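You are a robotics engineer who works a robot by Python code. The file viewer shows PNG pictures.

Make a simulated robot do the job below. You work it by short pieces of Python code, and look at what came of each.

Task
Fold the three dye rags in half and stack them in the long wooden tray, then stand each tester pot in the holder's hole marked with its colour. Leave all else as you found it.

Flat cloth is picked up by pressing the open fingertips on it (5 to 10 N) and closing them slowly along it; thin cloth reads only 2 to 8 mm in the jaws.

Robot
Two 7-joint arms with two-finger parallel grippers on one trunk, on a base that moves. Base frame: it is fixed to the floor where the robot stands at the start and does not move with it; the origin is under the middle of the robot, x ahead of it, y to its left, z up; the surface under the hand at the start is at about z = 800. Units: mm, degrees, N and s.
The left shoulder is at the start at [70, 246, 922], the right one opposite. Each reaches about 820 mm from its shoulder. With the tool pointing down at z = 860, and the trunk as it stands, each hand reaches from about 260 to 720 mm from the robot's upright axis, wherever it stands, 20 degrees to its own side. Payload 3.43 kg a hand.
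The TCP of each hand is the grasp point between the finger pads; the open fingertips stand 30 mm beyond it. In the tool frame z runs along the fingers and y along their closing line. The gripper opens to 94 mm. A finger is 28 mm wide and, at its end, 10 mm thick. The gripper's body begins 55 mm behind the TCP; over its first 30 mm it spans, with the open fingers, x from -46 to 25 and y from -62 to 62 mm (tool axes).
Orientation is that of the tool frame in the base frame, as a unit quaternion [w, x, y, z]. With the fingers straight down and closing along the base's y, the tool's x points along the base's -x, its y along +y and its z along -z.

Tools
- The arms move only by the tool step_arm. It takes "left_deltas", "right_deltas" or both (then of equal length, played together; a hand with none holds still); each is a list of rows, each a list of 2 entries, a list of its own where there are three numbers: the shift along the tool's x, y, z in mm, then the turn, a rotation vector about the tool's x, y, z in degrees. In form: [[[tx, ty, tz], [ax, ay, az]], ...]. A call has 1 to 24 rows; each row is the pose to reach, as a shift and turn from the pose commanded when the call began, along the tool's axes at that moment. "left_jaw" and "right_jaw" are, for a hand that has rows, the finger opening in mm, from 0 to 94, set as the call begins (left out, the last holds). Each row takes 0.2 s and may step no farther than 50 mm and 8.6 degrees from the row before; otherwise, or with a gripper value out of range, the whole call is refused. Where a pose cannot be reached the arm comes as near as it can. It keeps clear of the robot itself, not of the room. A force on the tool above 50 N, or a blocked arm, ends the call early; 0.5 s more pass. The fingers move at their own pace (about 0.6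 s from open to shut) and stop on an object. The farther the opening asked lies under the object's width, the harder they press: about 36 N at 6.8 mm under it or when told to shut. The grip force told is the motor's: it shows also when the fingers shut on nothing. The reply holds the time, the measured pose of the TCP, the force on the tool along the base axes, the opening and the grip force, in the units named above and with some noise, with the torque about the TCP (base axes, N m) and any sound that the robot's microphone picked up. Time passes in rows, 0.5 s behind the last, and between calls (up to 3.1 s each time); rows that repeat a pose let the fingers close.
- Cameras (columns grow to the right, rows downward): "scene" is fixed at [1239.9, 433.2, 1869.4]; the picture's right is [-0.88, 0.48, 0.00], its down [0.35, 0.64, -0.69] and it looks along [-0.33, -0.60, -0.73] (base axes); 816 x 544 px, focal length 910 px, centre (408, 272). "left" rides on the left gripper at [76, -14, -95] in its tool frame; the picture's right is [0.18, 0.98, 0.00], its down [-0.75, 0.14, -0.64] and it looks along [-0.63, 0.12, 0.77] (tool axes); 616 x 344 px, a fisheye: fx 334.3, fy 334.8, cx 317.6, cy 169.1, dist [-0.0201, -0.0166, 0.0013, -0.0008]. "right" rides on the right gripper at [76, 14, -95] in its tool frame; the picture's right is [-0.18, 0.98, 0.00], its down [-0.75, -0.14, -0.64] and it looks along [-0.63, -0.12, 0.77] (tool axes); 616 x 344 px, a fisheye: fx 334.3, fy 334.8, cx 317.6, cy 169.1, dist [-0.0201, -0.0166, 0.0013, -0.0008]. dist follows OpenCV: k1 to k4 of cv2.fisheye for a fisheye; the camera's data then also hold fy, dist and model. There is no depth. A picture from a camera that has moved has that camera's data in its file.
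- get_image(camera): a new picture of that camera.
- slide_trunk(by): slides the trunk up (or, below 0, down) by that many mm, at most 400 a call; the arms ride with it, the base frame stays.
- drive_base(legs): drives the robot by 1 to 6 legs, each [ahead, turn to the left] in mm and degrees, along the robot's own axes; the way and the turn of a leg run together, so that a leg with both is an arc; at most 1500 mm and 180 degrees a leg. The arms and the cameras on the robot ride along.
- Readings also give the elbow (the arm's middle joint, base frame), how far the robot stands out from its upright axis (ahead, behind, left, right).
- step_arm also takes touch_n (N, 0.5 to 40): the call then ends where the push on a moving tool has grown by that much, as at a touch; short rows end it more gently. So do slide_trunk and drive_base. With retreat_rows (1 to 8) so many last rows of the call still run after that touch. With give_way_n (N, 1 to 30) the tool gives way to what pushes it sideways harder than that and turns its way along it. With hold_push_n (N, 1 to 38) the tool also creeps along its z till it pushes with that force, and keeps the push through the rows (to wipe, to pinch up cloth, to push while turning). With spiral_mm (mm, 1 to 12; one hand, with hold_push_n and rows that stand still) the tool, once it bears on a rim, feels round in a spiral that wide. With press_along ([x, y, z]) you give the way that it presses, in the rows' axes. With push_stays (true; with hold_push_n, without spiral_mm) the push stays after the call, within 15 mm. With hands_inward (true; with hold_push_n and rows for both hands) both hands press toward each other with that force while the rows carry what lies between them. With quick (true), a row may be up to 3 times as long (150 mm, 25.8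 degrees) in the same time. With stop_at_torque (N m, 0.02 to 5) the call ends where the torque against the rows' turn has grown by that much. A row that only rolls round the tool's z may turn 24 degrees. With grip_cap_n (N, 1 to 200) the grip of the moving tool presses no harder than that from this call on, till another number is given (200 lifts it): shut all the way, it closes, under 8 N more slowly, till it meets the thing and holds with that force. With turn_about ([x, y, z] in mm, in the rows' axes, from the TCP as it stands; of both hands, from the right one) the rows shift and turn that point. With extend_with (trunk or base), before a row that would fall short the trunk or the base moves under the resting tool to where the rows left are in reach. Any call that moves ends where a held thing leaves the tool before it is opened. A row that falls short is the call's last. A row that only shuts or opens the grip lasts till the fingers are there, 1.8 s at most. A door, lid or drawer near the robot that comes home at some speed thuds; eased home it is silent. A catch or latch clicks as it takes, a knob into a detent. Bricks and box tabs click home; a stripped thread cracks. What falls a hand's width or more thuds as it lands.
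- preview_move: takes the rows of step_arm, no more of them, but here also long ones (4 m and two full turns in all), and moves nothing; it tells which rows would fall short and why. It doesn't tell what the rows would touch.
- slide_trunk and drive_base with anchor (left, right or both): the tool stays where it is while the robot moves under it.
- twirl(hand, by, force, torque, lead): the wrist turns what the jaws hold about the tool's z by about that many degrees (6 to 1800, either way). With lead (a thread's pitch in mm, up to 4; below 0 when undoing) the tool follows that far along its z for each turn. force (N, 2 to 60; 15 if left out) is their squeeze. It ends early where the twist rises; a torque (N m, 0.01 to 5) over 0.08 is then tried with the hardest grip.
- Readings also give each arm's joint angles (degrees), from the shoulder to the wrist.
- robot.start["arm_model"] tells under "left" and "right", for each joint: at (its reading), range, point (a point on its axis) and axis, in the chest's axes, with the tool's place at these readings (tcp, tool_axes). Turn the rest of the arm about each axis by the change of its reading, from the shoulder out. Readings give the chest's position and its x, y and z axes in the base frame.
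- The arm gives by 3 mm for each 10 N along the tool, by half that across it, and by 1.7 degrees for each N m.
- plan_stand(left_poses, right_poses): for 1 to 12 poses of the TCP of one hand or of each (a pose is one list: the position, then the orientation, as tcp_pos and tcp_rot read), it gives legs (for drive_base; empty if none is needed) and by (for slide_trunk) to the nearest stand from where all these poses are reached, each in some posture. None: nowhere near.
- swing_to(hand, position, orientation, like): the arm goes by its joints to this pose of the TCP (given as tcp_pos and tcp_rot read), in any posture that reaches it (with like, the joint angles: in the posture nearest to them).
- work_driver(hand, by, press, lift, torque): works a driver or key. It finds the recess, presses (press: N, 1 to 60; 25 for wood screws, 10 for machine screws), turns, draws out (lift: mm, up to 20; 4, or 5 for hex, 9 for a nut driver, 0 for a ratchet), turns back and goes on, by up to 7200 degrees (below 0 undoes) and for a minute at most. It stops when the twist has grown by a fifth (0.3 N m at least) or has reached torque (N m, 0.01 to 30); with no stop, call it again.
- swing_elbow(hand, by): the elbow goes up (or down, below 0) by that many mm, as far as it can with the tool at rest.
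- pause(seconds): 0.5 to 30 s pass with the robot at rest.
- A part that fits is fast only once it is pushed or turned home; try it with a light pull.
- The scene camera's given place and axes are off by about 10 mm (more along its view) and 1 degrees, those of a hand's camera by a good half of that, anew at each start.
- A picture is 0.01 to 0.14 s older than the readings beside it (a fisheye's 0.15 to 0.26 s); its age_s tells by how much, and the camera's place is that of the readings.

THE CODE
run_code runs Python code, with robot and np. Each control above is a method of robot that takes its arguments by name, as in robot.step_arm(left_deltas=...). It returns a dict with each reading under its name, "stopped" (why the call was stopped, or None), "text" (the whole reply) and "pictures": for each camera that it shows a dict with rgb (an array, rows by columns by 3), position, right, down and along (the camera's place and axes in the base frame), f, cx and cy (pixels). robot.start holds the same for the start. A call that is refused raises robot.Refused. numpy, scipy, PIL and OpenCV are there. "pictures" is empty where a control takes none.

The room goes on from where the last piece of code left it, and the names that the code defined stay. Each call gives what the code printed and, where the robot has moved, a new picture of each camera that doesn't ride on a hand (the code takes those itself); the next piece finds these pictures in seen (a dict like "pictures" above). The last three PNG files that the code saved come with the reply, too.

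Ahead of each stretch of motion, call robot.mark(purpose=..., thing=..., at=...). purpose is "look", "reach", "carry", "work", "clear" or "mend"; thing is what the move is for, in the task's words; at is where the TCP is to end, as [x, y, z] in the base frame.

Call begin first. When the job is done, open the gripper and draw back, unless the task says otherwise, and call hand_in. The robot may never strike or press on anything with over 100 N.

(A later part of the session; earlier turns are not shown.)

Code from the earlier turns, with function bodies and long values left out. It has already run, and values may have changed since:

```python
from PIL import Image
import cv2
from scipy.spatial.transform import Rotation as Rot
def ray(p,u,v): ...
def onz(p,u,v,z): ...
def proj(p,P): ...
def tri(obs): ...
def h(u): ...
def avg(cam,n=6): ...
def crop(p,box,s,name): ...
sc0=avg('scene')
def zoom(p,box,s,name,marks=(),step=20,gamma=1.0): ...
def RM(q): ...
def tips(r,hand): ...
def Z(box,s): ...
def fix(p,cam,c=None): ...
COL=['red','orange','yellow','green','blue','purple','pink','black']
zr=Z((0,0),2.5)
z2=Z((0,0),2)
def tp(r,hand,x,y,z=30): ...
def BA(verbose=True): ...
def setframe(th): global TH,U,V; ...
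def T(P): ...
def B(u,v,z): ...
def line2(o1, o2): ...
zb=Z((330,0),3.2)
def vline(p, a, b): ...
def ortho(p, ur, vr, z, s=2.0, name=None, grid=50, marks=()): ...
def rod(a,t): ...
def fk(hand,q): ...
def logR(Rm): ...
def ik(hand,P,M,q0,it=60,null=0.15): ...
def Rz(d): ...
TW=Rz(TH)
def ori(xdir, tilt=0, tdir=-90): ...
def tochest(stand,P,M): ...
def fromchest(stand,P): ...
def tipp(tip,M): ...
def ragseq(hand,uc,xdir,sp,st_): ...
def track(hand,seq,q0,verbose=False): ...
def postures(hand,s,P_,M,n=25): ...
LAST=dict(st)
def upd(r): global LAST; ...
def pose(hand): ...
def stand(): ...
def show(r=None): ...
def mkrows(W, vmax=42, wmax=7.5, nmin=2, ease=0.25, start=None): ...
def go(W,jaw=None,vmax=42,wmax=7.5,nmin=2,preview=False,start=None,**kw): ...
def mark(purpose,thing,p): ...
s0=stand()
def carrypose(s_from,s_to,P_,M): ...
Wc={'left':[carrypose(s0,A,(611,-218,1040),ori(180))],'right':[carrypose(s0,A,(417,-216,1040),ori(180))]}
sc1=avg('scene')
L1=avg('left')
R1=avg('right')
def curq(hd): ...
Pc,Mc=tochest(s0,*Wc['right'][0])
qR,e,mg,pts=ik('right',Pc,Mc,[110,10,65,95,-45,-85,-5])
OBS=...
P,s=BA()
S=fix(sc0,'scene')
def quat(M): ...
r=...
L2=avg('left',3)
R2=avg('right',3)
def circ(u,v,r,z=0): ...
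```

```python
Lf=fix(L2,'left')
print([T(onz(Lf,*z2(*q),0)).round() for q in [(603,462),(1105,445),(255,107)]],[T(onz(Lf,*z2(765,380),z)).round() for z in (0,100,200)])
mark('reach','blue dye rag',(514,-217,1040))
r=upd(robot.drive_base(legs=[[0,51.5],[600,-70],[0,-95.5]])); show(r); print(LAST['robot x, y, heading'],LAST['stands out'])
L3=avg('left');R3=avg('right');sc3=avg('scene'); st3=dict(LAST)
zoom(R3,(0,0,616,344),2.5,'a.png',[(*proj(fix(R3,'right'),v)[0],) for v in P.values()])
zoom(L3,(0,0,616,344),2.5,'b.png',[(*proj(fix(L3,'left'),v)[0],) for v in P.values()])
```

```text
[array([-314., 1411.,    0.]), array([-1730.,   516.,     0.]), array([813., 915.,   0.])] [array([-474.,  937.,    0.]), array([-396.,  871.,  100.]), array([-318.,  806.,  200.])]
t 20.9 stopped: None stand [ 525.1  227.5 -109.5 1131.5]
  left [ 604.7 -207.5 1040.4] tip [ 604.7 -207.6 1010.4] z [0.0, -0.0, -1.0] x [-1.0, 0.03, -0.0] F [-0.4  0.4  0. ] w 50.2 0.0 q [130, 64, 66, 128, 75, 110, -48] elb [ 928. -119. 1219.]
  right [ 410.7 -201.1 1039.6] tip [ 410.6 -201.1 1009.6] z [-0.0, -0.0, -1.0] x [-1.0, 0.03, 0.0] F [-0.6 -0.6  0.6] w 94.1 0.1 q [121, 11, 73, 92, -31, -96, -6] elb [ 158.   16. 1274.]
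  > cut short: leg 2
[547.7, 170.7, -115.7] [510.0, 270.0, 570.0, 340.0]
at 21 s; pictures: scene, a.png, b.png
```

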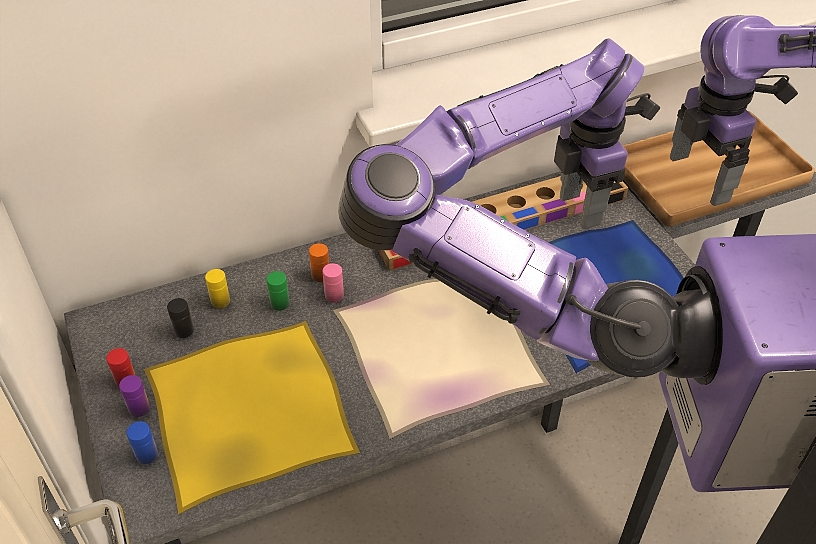

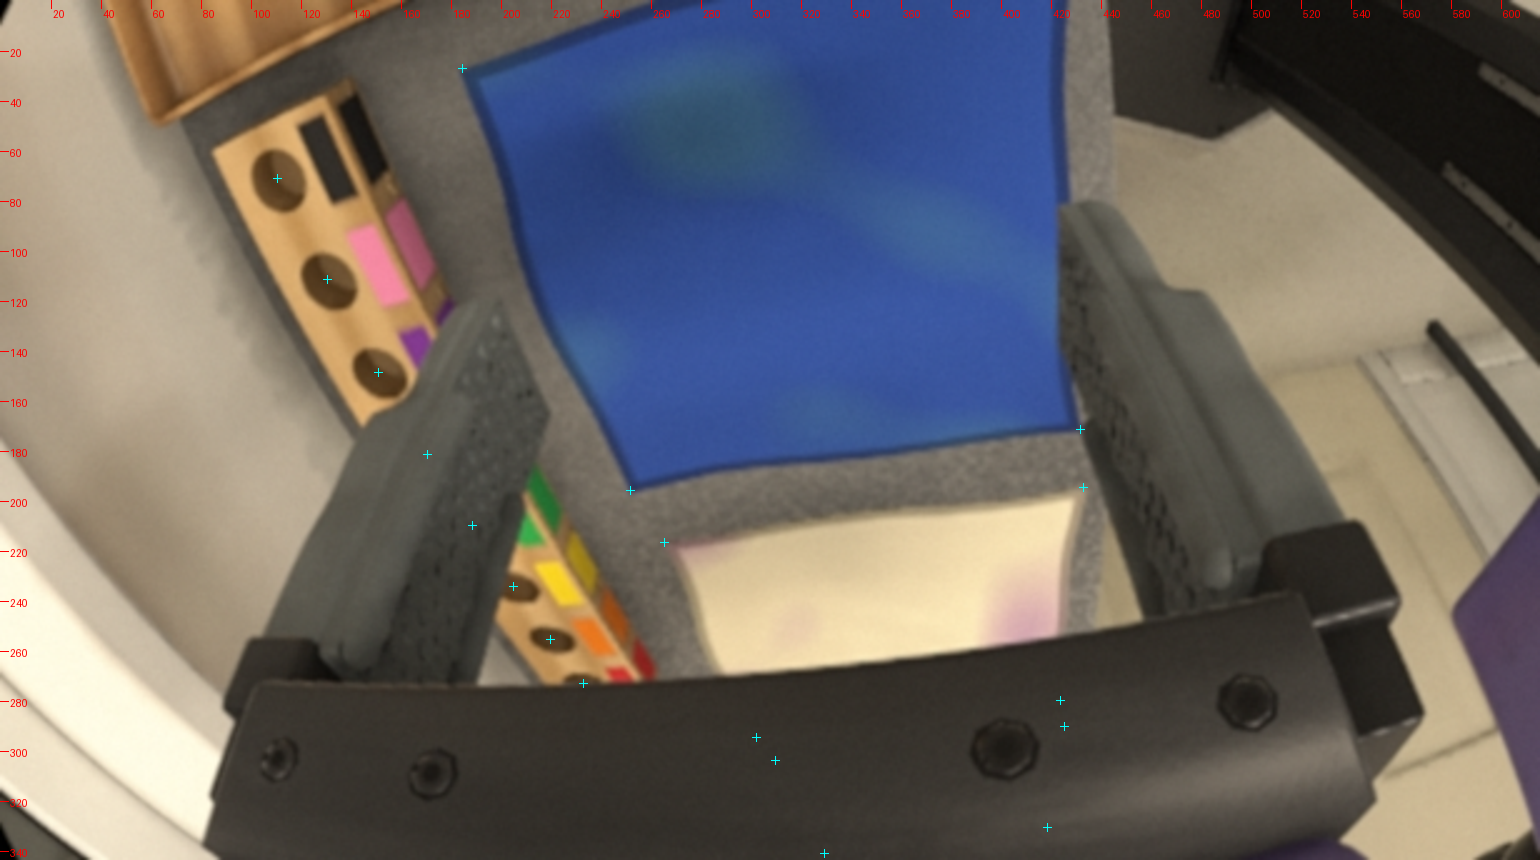

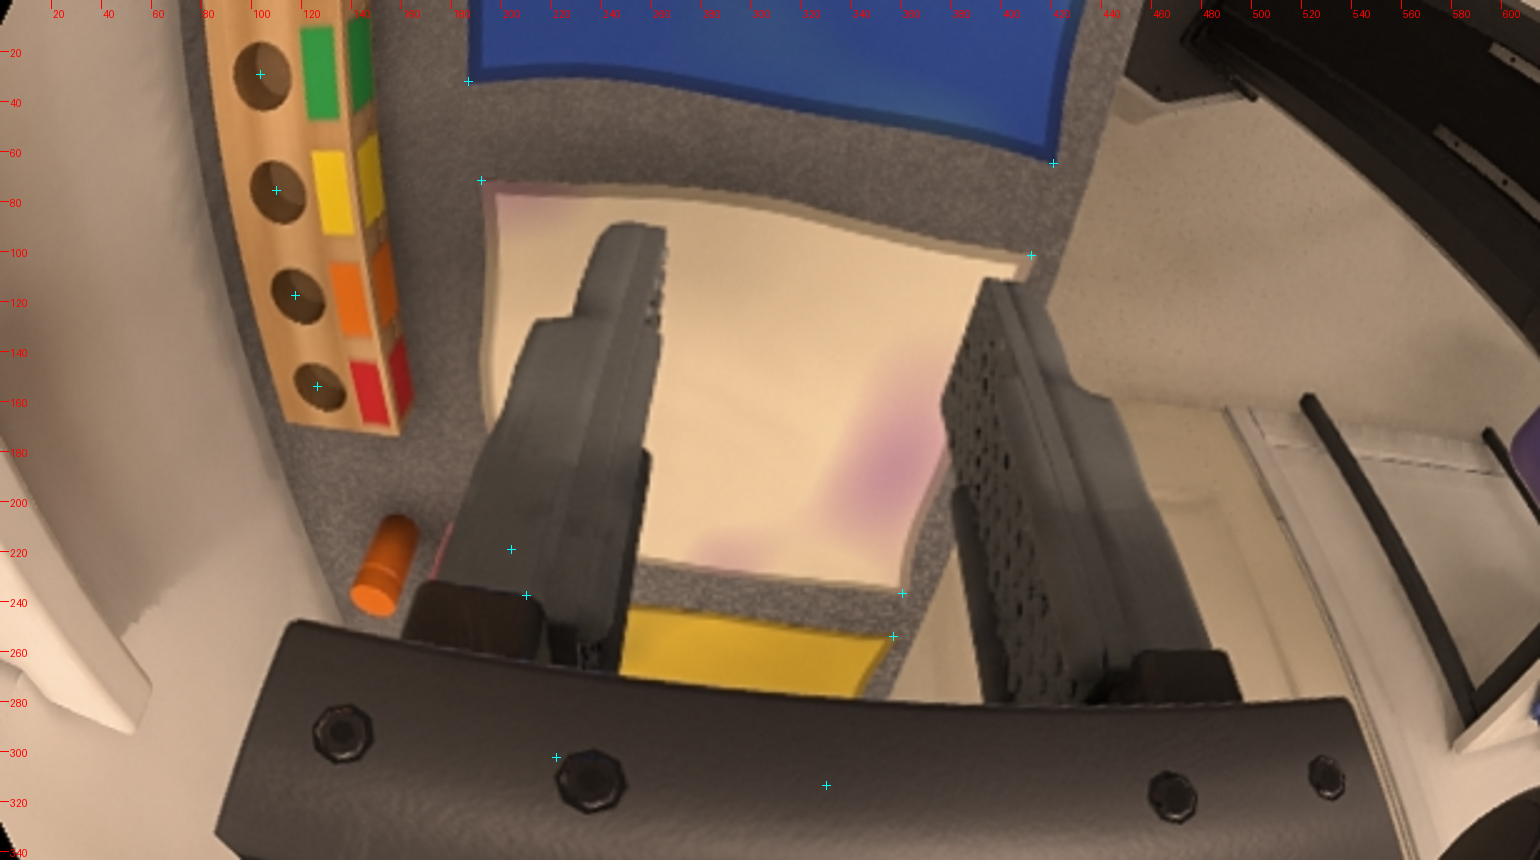

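```python
print(r['text'][-400:])
for c,xy in zip(['black','pink','orange'],[(279,180),(329,281),(552,640)]): OBS.append(('right',R3,'h_'+c,*zr(*xy),0.5))
for c,xy in zip(COL,[(320,387),(298,296),(278,192),(262,76)]): OBS.append(('left',L3,'h_'+c,*zr(*xy),0.5))
OBS+=[('right',R3,'c_b2',*zr(463,70),.7),('right',R3,'c_b1',*zr(633,491),.7),('right',R3,'c_b4',*zr(1082,432),.8),('right',R3,'c_w2',*zr(667,543),.9),
('left',L3,'c_b1',*zr(468,84),.7),('left',L3,'c_b4',*zr(1055,165),.7),('left',L3,'c_w2',*zr(481,181),.7),('left',L3,'c_w3',*zr(1033,256),.7),('left',L3,'c_w4',*zr(904,593),.7),('left',L3,'c_y3',*zr(896,637),.7)]
P,s=BA(); S=fix(sc0,'scene')
raw,us,vs=ortho(S,(340,1340),(-520,-50),801.5,2)
hsv=cv2.cvtColor(cv2.GaussianBlur(raw,(0,0),1.5),cv2.COLOR_RGB2HSV).astype(int)
GR={}
for n,uc,m in (('blue',518,(hsv[...,1]>70)&(hsv[...,0]>90)),('white',811,hsv[...,2]>165),('yellow',1106,(hsv[...,1]>130)&(hsv[...,0]>15)&(hsv[...,0]<35))):
    m=m&(abs(us[None,:]-uc)<140)&(vs[:,None]>-356)&(vs[:,None]<-72)
    k,lab,stt,_=cv2.connectedComponentsWithStats(cv2.morphologyEx(m.astype(np.uint8),cv2.MORPH_OPEN,np.ones((5,5)))); m=lab==1+np.argmax(stt[1:,4])
    i=np.argmin(abs(vs+217)); w=us[m[i]]; um=(w.min()+w.max())/2; g={}
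    for hd,du in (('left',97),('right',-97)):
        j=np.argmin(abs(us-um-du)); x=vs[m[:,j]]; g[hd]=np.array([um+du,(x.min()+x.max())/2]); print(n,hd,g[hd],x.min(),x.max(),w.min(),w.max())
    GR[n]=g
g=GR['blue']
mark('reach','blue dye rag',(*(g['left']+g['right'])/2,832))
go({hd:[(np.r_[g[hd],900],ori(180)),(np.r_[g[hd],840],ori(180))] for hd in g},jaw={'left':50,'right':50},vmax=35)
def still(n): return [[[0,0,0],[0,0,0]]]*n
r=upd(robot.step_arm(left_deltas=still(8),right_deltas=still(8),hold_push_n=7)); show(r)
La=avg('left',2);Ra=avg('right',2)
def duo(a,b,name,s=1.5):
    Image.fromarray(np.concatenate([a['rgb'],b['rgb']],1)).resize((int(1232*s),int(344*s)),Image.BICUBIC).save(name)
duo(La,Ra,'a.png')
```

```text
ght_gripper_force: 0.1
right_joint angles: [121.2, 11.3, 72.7, 92.2, -30.6, -95.8, -5.7]
right_elbow: [159.0, -1.0, 1274.0]
trunk travel left (down, up): [-712.0, 128.0]
robot x, y, heading: [547.7, 170.7, -115.7]
stands out: [510.0, 270.0, 570.0, 340.0]
chest position: [546.0, 171.4, 1131.5]
chest axes: [[-0.4298, -0.9029, 0.0], [0.9029, -0.4298, -0.0005], [0.0004, -0.0002, 1.0]]
cut short: leg 2
{'scene': [1.35, -3.61, -0.71, 0.04, 0.1, -0.03], 'left': [-3.7, -4.87, 4.31, -0.81, -0.24, 0.81], 'right': [2.8, -3.89, 3.06, -0.81, -0.27, -0.21]}
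holder [742.66, -512.94, -5.92, 55.9, 827.54, 800.27, 860.0] rms 0.5316291911175521
blue left [ 610.2 -219.8] -342.0 -97.5 387.5 639.0
blue right [ 416.2 -214.2] -338.0 -90.5 387.5 639.0
white left [ 903.2 -217.2] -337.5 -97.0 680.5 932.0
white right [ 709.2 -214.2] -337.5 -91.0 680.5 932.0
yellow left [1199.  -219.5] -342.5 -96.5 975.5 1228.5
yellow right [1005. -214.] -338.0 -90.0 975.5 1228.5
t 23.0 stopped: None stand [ 524.8  227.6 -109.5 1131.1]
  left [ 610.  -219.9  840.1] tip [ 610.1 -219.9  810.1] z [0.0, 0.0, -1.0] x [-1.0, -0.0, -0.0] F [0.1 0.1 0.2] w 50.2 0.0 q [106, 62, 54, 126, 60, 80, -31] elb [ 912. -149. 1159.]
  right [ 416.5 -213.6  840.1] tip [ 416.6 -213.5  810.1] z [0.0, 0.0, -1.0] x [-1.0, -0.0, -0.0] F [-0.2 -0.2  0.2] w 49.9 0.0 q [100, 5, 62, 88, -56, -76, -11] elb [ 174.  -28. 1169.]
  > left joints allow a turn about the tool's z of: [150.0, -210.0]
  > right joints allow a turn about the tool's z of: [190.0, -170.0]
t 24.7 stopped: None stand [ 524.8  229.  -109.4 1131.2]
  left [ 609.6 -219.5  831.6] tip [ 609.7 -219.6  801.6] z [0.0, -0.0, -1.0] x [-1.0, -0.0, -0.0] F [ 1.1 -0.4  8.4] w 50.2 0.1 q [105, 61, 53, 125, 60, 79, -30] elb [ 909. -152. 1156.]
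  right [ 416.5 -213.5  831.7] tip [ 416.5 -213.5  801.7] z [0.0, 0.0, -1.0] x [-1.0, -0.0, 0.0] F [-0.9  0.   8.3] w 49.9 0.0 q [99, 4, 62, 87, -57, -75, -11] elb [ 176.  -30. 1165.]
  > left joints allow a turn about the tool's z of: [150.0, -210.0]
  > right joints allow a turn about the tool's z of: [190.0, -170.0]
at 25 s; pictures: scene, a.png
```

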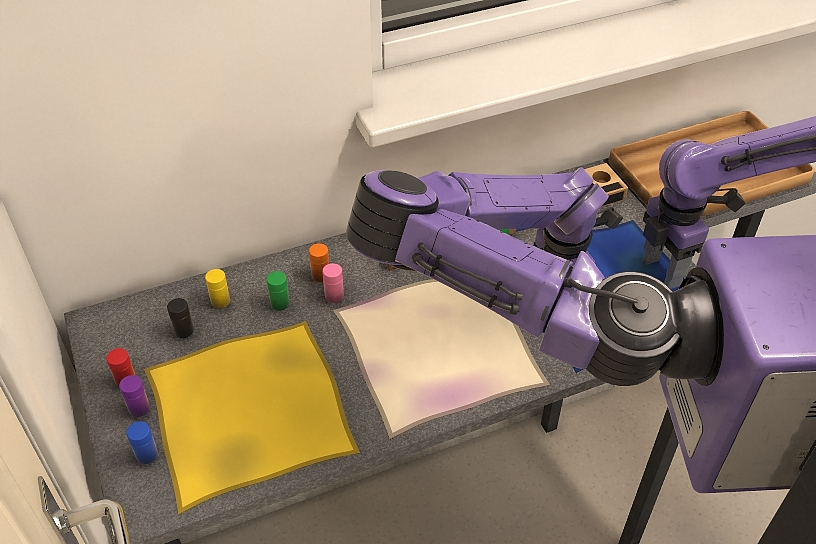

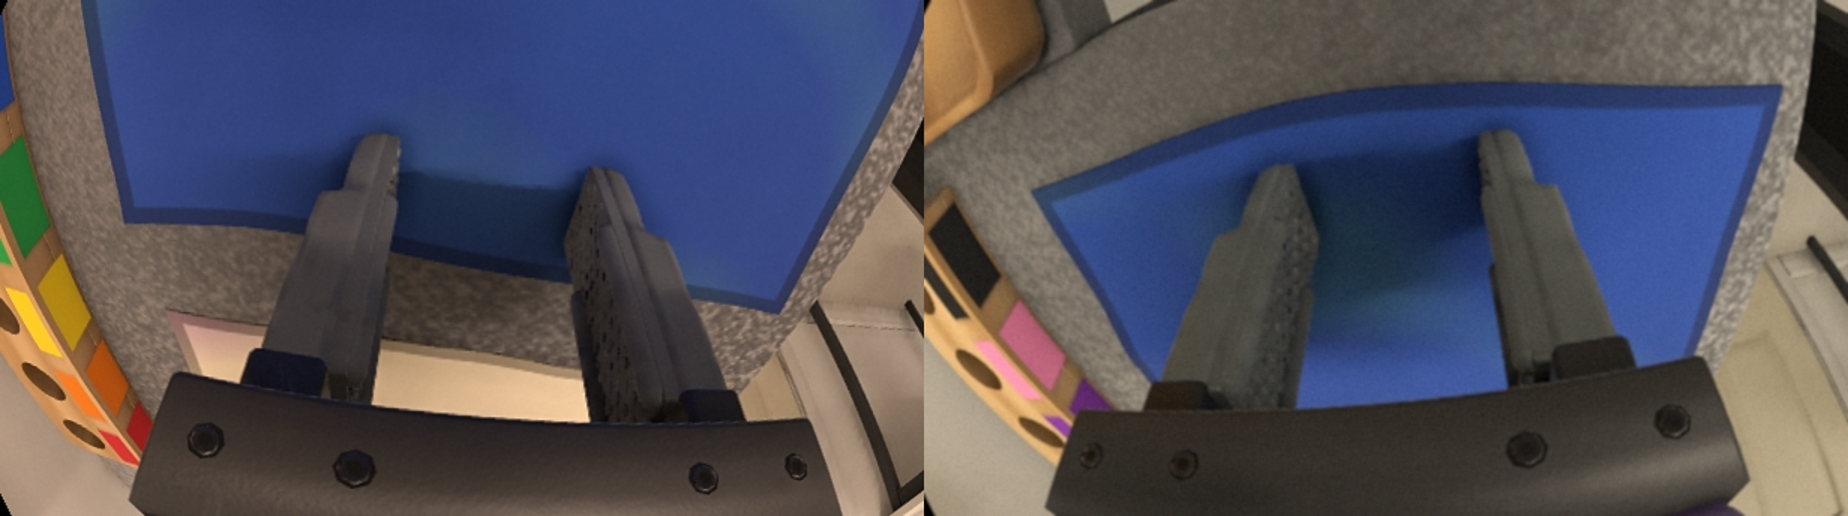

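```python
z15=Z((0,0),1.5)
print([T(onz(fix(La,'left'),*z15(*q),802)) for q in [(124,224),(778,315)]],[T(onz(fix(Ra,'right'),*z15(q[0]-924,q[1]),802)) for q in [(1031,190),(1781,85)]])
mark('work','blue dye rag',(513,-217,831))
for j in (34,18,0):
    r=upd(robot.step_arm(left_deltas=still(3),right_deltas=still(3),left_jaw=j,right_jaw=j,hold_push_n=7,grip_cap_n=30)); show(r)
La=avg('left',2);Ra=avg('right',2); duo(La,Ra,'a.png')
```

```text
[array([ 640.3, -346. ,  802. ]), array([644.9, -91.1, 802. ])] [array([ 388.5, -338.7,  802. ]), array([395.3, -88.8, 802. ])]
t 27.3 stopped: None stand [ 525.   228.7 -109.5 1131.1]
  left [ 609.5 -218.6  831.6] tip [ 609.5 -218.8  801.6] z [0.0, -0.01, -1.0] x [-1.0, 0.0, -0.0] F [0.5 0.3 7.3] w 32.6 1.3 q [105, 61, 53, 125, 60, 79, -30] elb [ 909. -151. 1156.]
  right [ 416.6 -213.8  831.7] tip [ 416.6 -213.8  801.7] z [-0.0, -0.0, -1.0] x [-1.0, -0.0, 0.0] F [ 0.3 -0.8  7. ] w 32.2 1.2 q [100, 4, 62, 87, -57, -75, -11] elb [ 176.  -30. 1166.]
  > left joints allow a turn about the tool's z of: [150.0, -210.0]
  > right joints allow a turn about the tool's z of: [190.0, -170.0]
t 28.6 stopped: None stand [ 524.7  229.3 -109.5 1131.1]
  left [ 609.4 -218.7  831.6] tip [ 609.4 -218.9  801.6] z [0.0, -0.01, -1.0] x [-1.0, 0.0, -0.0] F [-0.4  1.8  7. ] w 17.8 3.0 q [105, 61, 53, 125, 60, 79, -30] elb [ 909. -151. 1156.]
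  right [ 416.9 -212.9  831.8] tip [ 416.8 -213.   801.8] z [-0.0, -0.0, -1.0] x [-1.0, -0.0, 0.0] F [-0.3  0.9  6.9] w 17.3 1.9 q [100, 4, 62, 87, -57, -75, -11] elb [ 177.  -30. 1166.]
  > left joints allow a turn about the tool's z of: [150.0, -210.0]
  > right joints allow a turn about the tool's z of: [190.0, -170.0]
t 30.2 stopped: None stand [ 525.   229.4 -109.4 1131.2]
  left [ 609.  -217.7  831.6] tip [ 609.  -217.9  801.6] z [0.0, -0.0, -1.0] x [-1.0, 0.0, -0.0] F [-0.4  3.6  7. ] w 2.2 35.9 q [105, 61, 53, 125, 60, 79, -30] elb [ 909. -152. 1156.]
  right [ 417.2 -212.7  832. ] tip [ 417.3 -212.6  802. ] z [0.0, 0.0, -1.0] x [-1.0, -0.0, -0.0] F [ 1.3 -0.4  7.9] w 2.9 35.6 q [100, 4, 62, 87, -57, -75, -11] elb [ 176.  -30. 1166.]
  > left joints allow a turn about the tool's z of: [150.0, -210.0]
  > right joints allow a turn about the tool's z of: [190.0, -170.0]
at 30 s; pictures: scene, a.png
```

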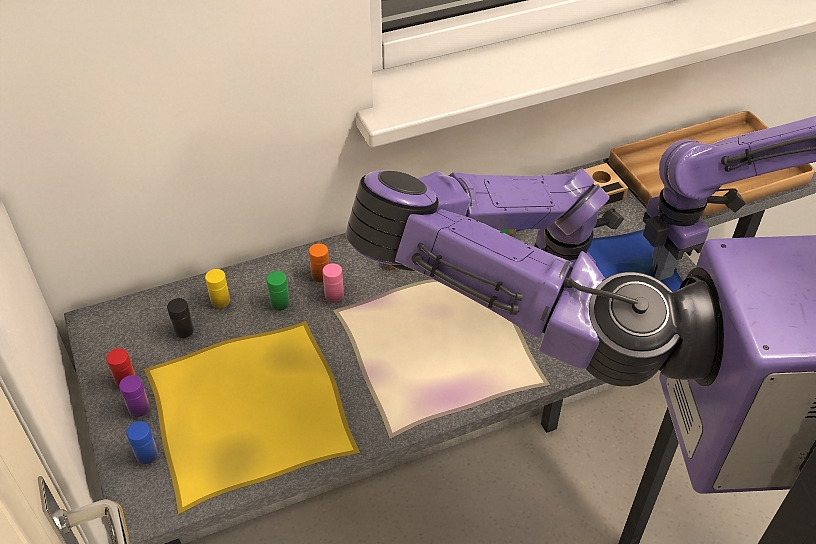

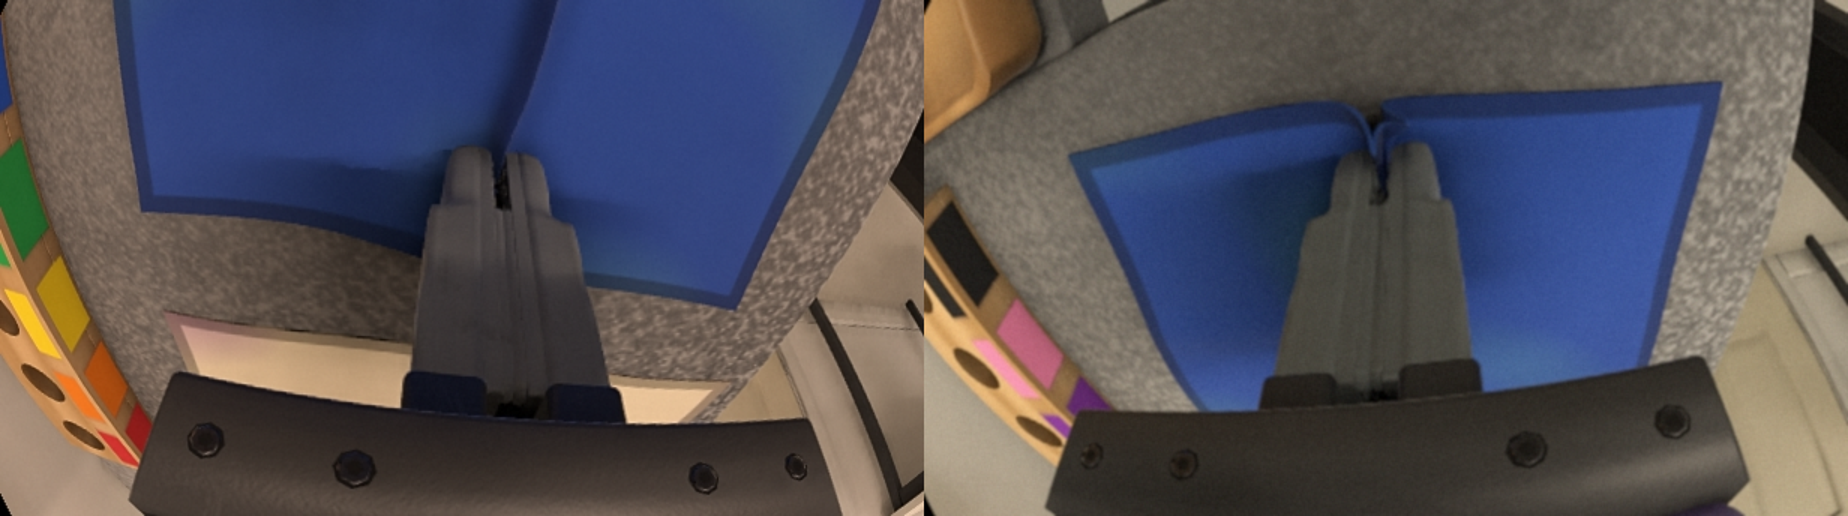

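```python
print([T(onz(fix(La,'left'),*z15(*q),802)) for q in [(141,212),(739,310)]],[T(onz(fix(Ra,'right'),*z15(q[0]-924,q[1]),802)) for q in [(1069,155),(1721,82)]])
mark('work','blue dye rag',(513,-217,985))
go({'left':[((609.5,-218,985),ori(180))],'right':[((417,-214,985),ori(180))]},vmax=22)
La=avg('left',2);Ra=avg('right',2); duo(La,Ra,'a.png'); s_=avg('scene',3); zoom(s_,(520,100,816,340),4,'b.png')
```

```text
[array([ 632.6, -334.3,  802. ]), array([ 643.9, -112. ,  802. ])] [array([ 382.3, -311.7,  802. ]), array([ 394.9, -112.8,  802. ])]
t 32.6 stopped: None stand [ 524.8  227.5 -109.5 1132.1]
  left [ 610.3 -220.6  981.9] tip [ 610.3 -220.6  951.9] z [-0.0, 0.0, -1.0] x [-1.0, -0.0, 0.0] F [-0.5  0.2 -0.5] w 2.2 35.5 q [125, 65, 60, 128, 72, 101, -43] elb [ 930. -123. 1203.]
  right [ 416.6 -215.4  981.4] tip [ 416.7 -215.3  951.4] z [0.0, 0.01, -1.0] x [-1.0, -0.0, -0.0] F [ 0.4 -0.3 -0.3] w 2.9 35.9 q [115, 8, 70, 90, -38, -90, -9] elb [ 166.   -5. 1245.]
  > left joints allow a turn about the tool's z of: [130.0, -220.0]
  > right joints allow a turn about the tool's z of: [180.0, -210.0]
at 34 s; pictures: scene, a.png, b.png
```

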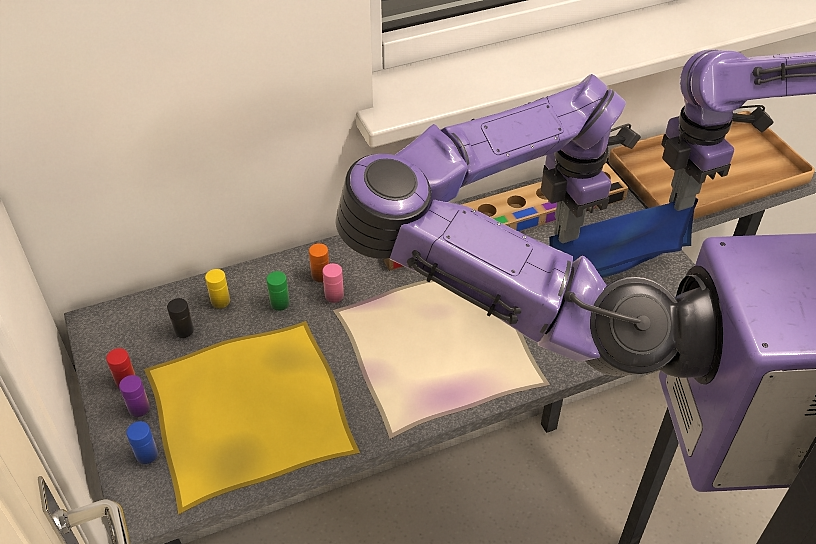

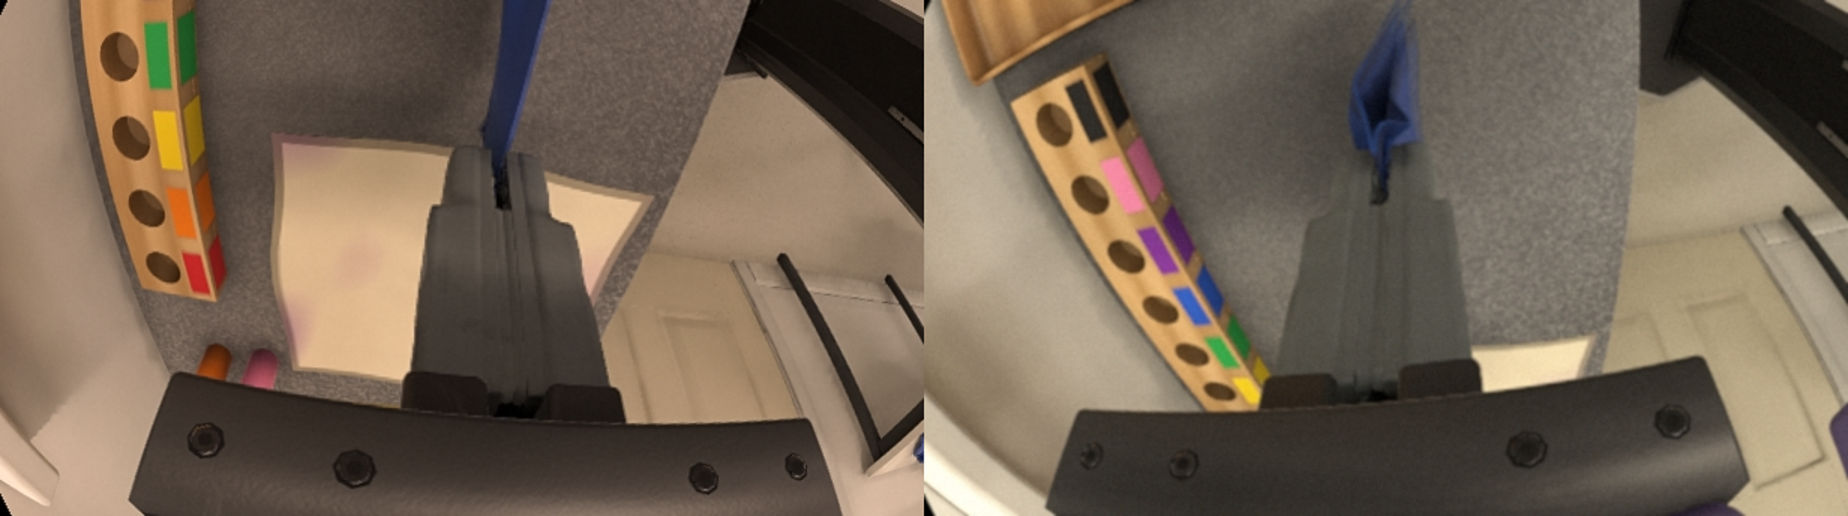

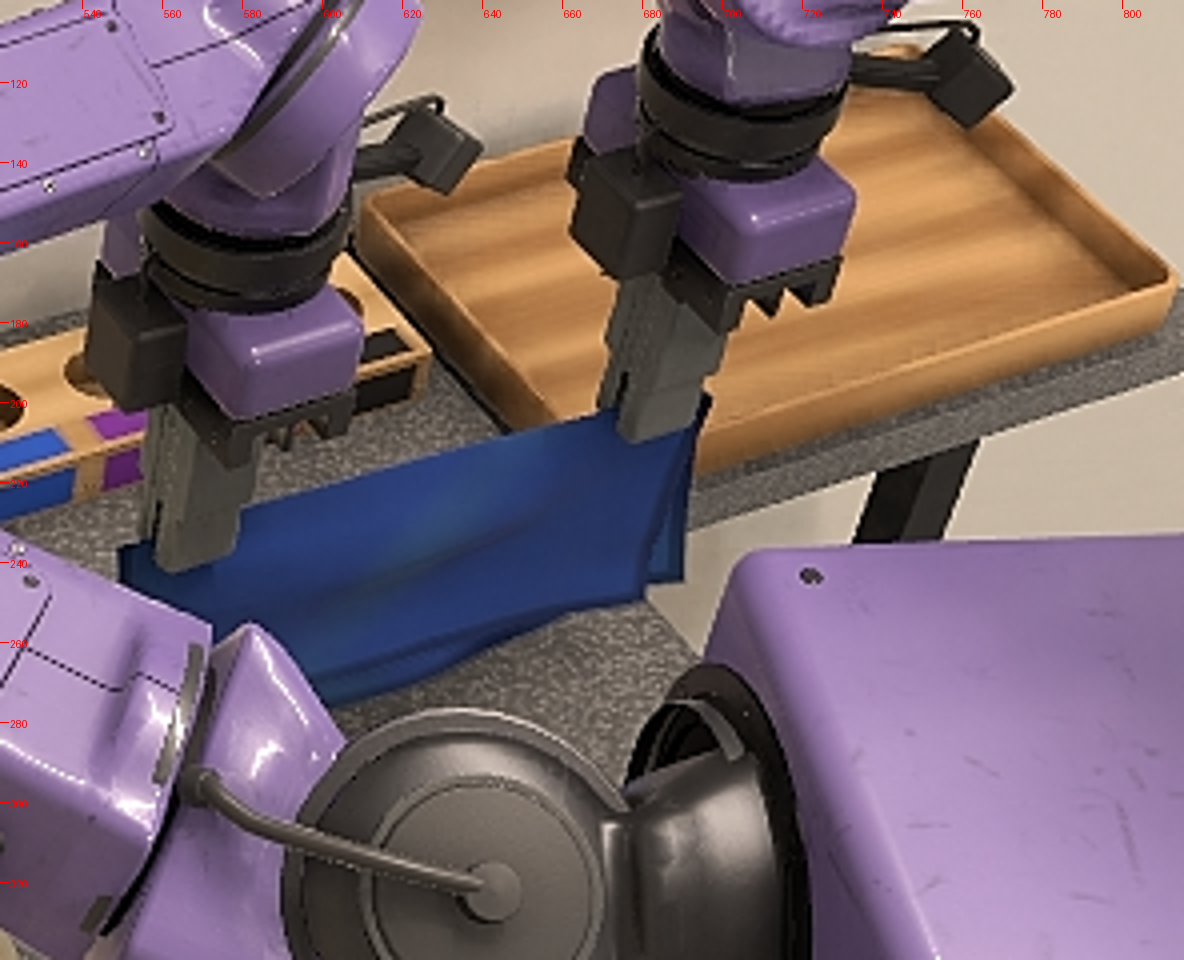

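```python
def onv(p,u,v,vv):
    d=TW.T@ray(p,u,v); o=TW.T@np.array(p['position']); return o+d*(vv-o[1])/d[1]
zz=Z((520,100),4)
print([onv(S,*zz(*q),-217) for q in [(645,597),(683,580),(708,395),(120,548),(330,705),(400,462)]])
print('tray',[T(onz(S,*zz(*q),827)) for q in [(365,200),(1175,272)]])
def both(uc,half,pts,dv=0):
    W={}
    for hd,sg in (('left',1),('right',-1)):
        W[hd]=[]
        for p in pts:
            du,v,z,tl=p; M=ori(180,tl); W[hd].append((tipp((uc+du+sg*half,v+sg*dv,z),M),M))
    return W
W=both(193,96.8,[(170,-270,968,18),(30,-400,955,42),(0,-455,932,48)])
go(W,vmax=30,preview=True)
mark('carry','blue dye rag',tipp((193,-455,932),ori(180,48)))
go(W,vmax=30)
La=avg('left',2);Ra=avg('right',2); duo(La,Ra,'a.png'); s_=avg('scene',3); zoom(s_,(560,40,816,260),5,'b.png')
```

```text
[array([ 386.6, -217. ,  842.4]), array([ 369.3, -217. ,  845.3]), array([ 386.5, -217. ,  950.5]), array([ 640.5, -217. ,  965.5]), array([ 531.2, -217. ,  838.8]), array([ 524.7, -217. ,  965.7])]
tray [array([ 345.6, -491.1,  827. ]), array([  40.3, -309.3,  827. ])]
16 rows: every row is in reach
t 38.4 stopped: None stand [ 524.5  227.6 -109.5 1132.3]
  left [ 289.1 -431.1  951.7] tip [ 288.8 -453.4  931.5] z [-0.01, -0.74, -0.67] x [-1.0, 0.01, 0.0] F [-2.  -0.3  0.7] w 2.2 35.9 q [101, -5, 60, 56, 45, 77, -19] elb [ 590. -170. 1171.]
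  right [  94.6 -431.3  954.7] tip [  94.5 -453.7  934.8] z [-0.0, -0.75, -0.66] x [-1.0, 0.0, 0.01] F [-0.3  2.4  4.4] w 2.9 36.0 q [94, 32, 73, 63, -87, -37, -60] elb [  62.   40. 1142.]
  > left joints allow a turn about the tool's z of: [160.0, -230.0]
  > right joints allow a turn about the tool's z of: [330.0, -110.0]
at 39 s; pictures: scene, a.png, b.png
```

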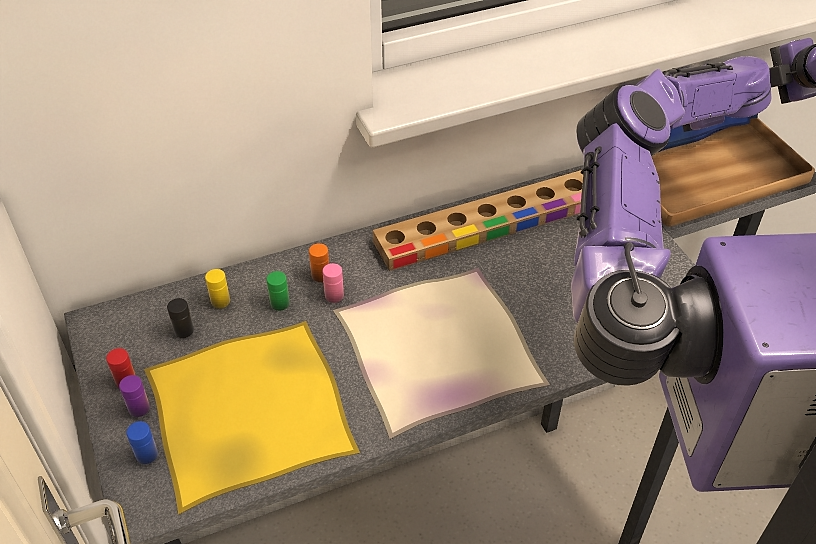

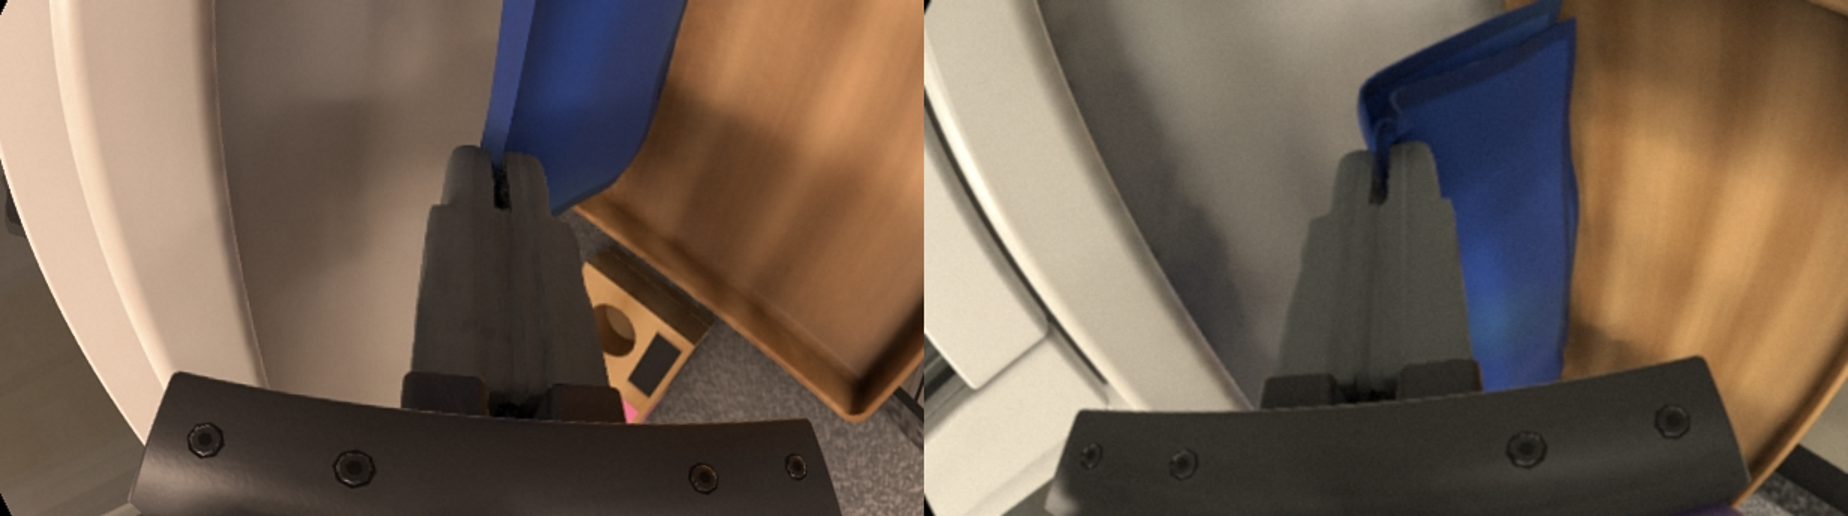

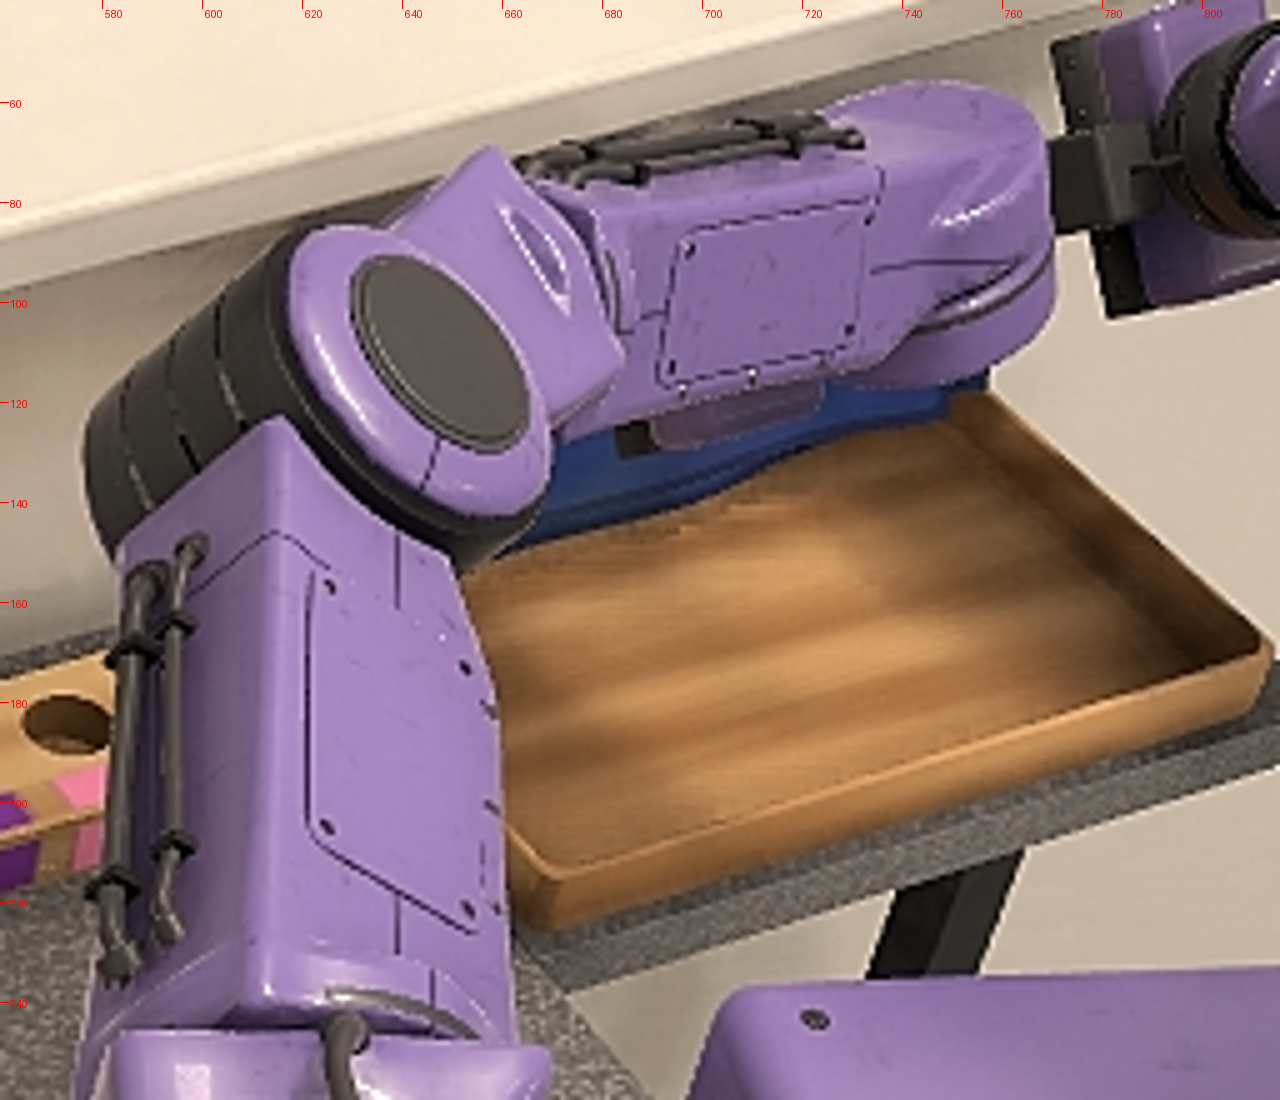

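```python
r=upd(robot.pause(seconds=0.5)); show(r)
zz=Z((560,40),5)
Rf=fix(Ra,'right');Lf=fix(La,'left')
Q,e=tri([(S,*zz(948,415)),(Rf,*z15(1576-924,19))]); print(T(Q),e)
Q,e=tri([(S,*zz(556,876)),(Lf,*z15(856,420))]); print('tray corner',T(Q),e)
print([T(onz(Lf,*z15(*q),827)) for q in [(575,210),(856,420),(924,350)]],[T(onz(Rf,*z15(q[0]-924,q[1]),827)) for q in [(1740,508),(1847,375)]])
print('floor edge',[T(onz(Lf,*z15(*q),805)) for q in [(640,232),(850,375)]])
```

```text
t 39.5 stopped: None stand [ 524.4  227.6 -109.5 1132.3]
  left [ 289.4 -431.9  951.7] tip [ 289.2 -454.1  931.5] z [-0.01, -0.74, -0.67] x [-1.0, 0.01, 0.0] F [-1.9 -0.1  0.7] w 2.2 35.6 q [101, -5, 60, 56, 45, 77, -19] elb [ 590. -170. 1171.]
  right [  94.9 -431.3  954.2] tip [  94.8 -453.8  934.3] z [-0.0, -0.75, -0.66] x [-1.0, 0.0, 0.01] F [-0.7  2.4  4.2] w 2.9 36.5 q [94, 32, 73, 63, -87, -37, -60] elb [  62.   40. 1142.]
[  70.9 -454.3  833.2] [np.float64(0.11507457519416558), np.float64(0.1150745751943193)]
tray corner [ 345.1 -301.9  828.7] [np.float64(0.17432207773301675), np.float64(0.1743220777327418)]
[array([ 350.7, -480.3,  827. ]), array([ 346.4, -301.4,  827. ]), array([ 297.4, -300.5,  827. ])] [array([ 334.2, -295.9,  827. ]), array([ 183.7, -299.1,  827. ])]
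floor edge [array([ 352.9, -450.2,  805. ]), array([ 343.6, -314.2,  805. ])]
at 40 s; pictures: scene
```

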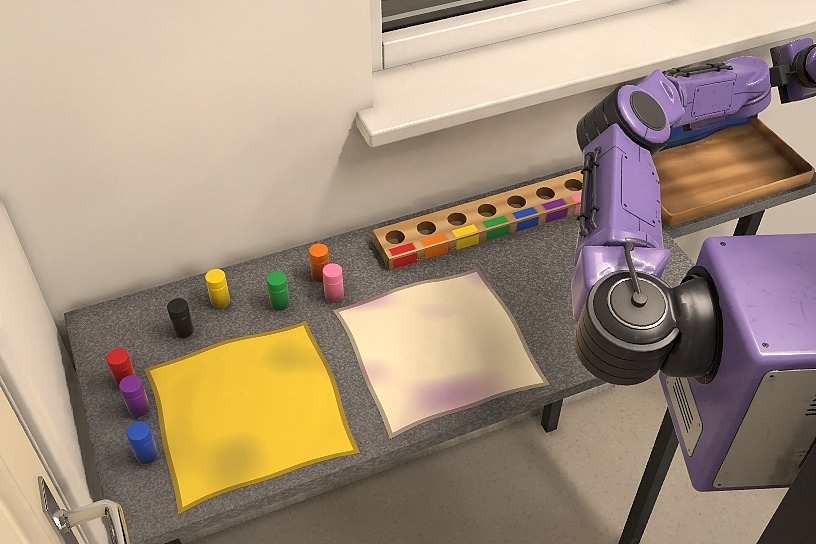

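```python
for hd in ('left','right'):
    F=TW.T@np.array(LAST[hd+'_force']);Tq=TW.T@np.array(LAST[hd+'_ft_torque']); p,m=pose(hd)
    print(hd,F,Tq.round(3).tolist(),'tool axes F',m.T@F,'line of action offset (tool)',m.T@np.cross(F,Tq)/(F@F)*1000)
print(r['text'])
zoom(Ra,(0,0,616,344),2.5,'a.png',step=0)
```

```text
left [-1.9 -0.1  0.7] [0.139, 0.015, 0.0] tool axes F [ 1.9 -0.6 -0.4] line of action offset (tool) [  2.6  18.5 -15.2]
right [-0.7  2.4  4.2] [0.325, -0.318, 0.36] tool axes F [ 0.7 -1.5 -4.6] line of action offset (tool) [-92.2  62.1 -34. ]
time_s: 39.5
left_tcp_pos: [242.7, -459.8, 951.7]
left_tcp_rot: [-0.024, 0.05, 0.913, -0.404]
left_force: [-1.9, 0.1, 0.7]
left_mean force: [-1.98, 0.16, 0.75]
left_ft_torque: [0.14, 0.0, 0.0]
left_gripper_width: 2.2
left_gripper_force: 35.6
left_joint angles: [100.8, -5.2, 59.9, 55.6, 44.9, 76.7, -18.9]
left_elbow: [569.0, -231.0, 1171.0]
right_tcp_pos: [49.3, -438.9, 954.2]
right_tcp_rot: [-0.024, 0.047, 0.911, -0.409]
right_force: [-0.4, 2.5, 4.2]
right_mean force: [-0.07, 2.56, 4.29]
right_ft_torque: [0.29, -0.35, 0.36]
right_gripper_width: 2.9
right_gripper_force: 36.5
right_joint angles: [94.0, 31.5, 73.3, 63.3, -86.8, -36.8, -59.7]
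right_elbow: [66.0, 33.0, 1142.0]
trunk travel left (down, up): [-712.0, 128.0]
robot x, y, heading: [547.7, 170.7, -115.7]
stands out: [800.0, 270.0, 310.0, 450.0]
chest position: [545.3, 171.5, 1132.3]
chest axes: [[-0.4298, -0.9029, -0.0002], [0.9029, -0.4298, 0.0001], [-0.0002, -0.0002, 1.0]]
at 40 s; pictures: a.png
```

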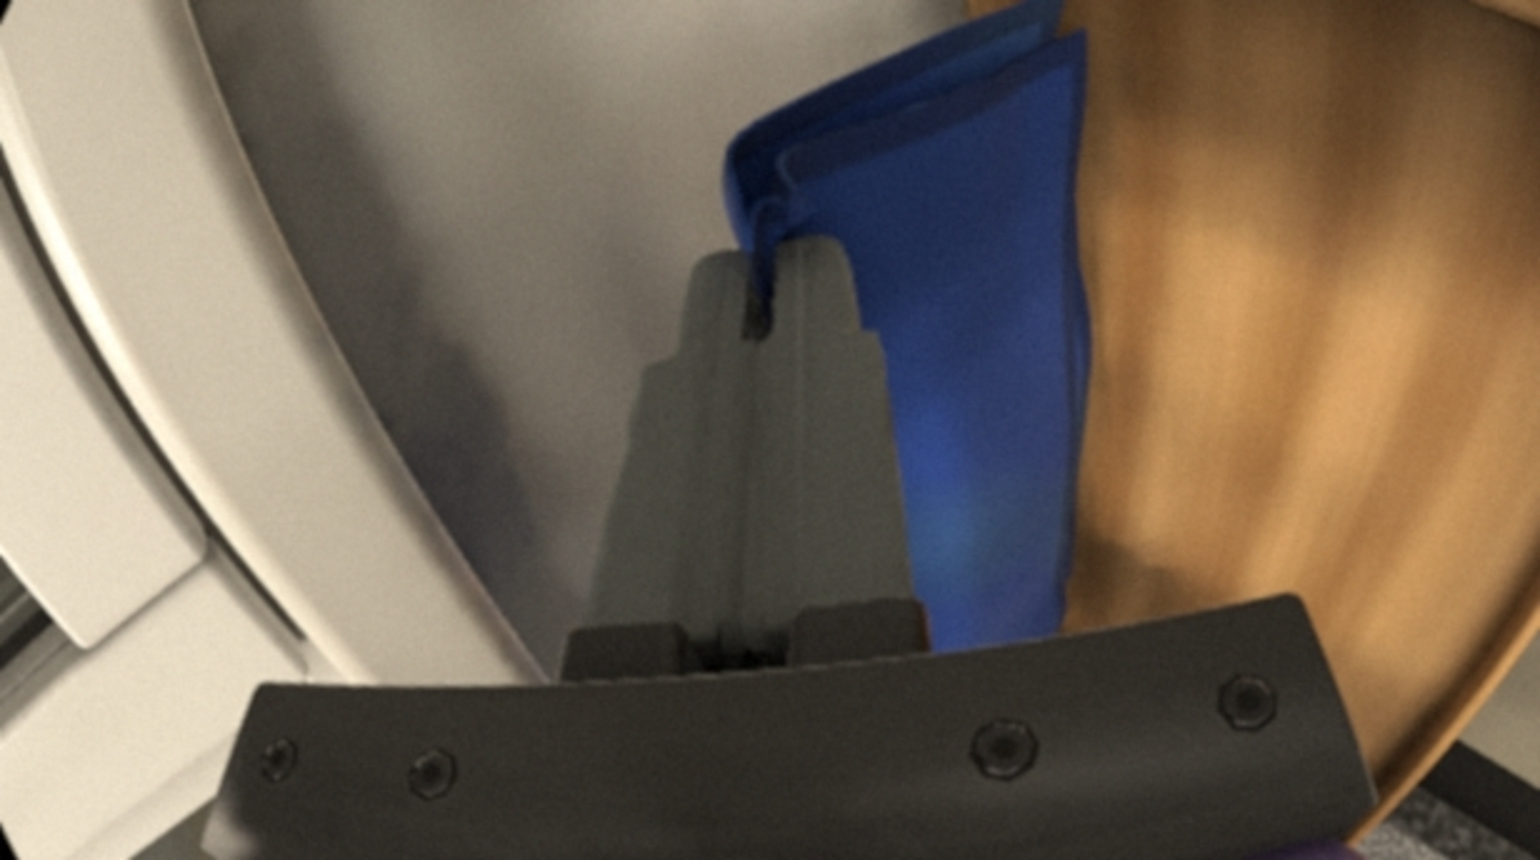

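```python
W=both(194,96.8,[(0,-461,913,48),(0,-450,898,48),(0,-420,878,47),(0,-384,848,46),(0,-356,825,45)])
mark('carry','blue dye rag',tipp((194,-356,825),ori(180,45)))
go(W,vmax=14)
La=avg('left',2);Ra=avg('right',2); duo(La,Ra,'a.png')
```

```text
t 43.0 stopped: None stand [ 524.4  227.6 -109.5 1130.9]
  left [ 290.5 -335.3  845.9] tip [ 290.7 -356.6  824.8] z [0.01, -0.71, -0.7] x [-1.0, -0.0, -0.01] F [-0.9 -0.5  0.2] w 2.2 35.8 q [96, -7, 55, 70, 38, 81, -1] elb [ 581. -168. 1143.]
  right [  97.6 -334.5  846.2] tip [  97.6 -355.7  825. ] z [-0.0, -0.71, -0.71] x [-1.0, 0.0, -0.0] F [-1.5  2.2  4.5] w 2.9 35.9 q [89, 46, 67, 86, -114, -31, -37] elb [  18.   97. 1115.]
  > left joints allow a turn about the tool's z of: [180.0, -230.0]
  > right joints allow a turn about the tool's z of: [230.0, -210.0]
at 43 s; pictures: scene, a.png
```

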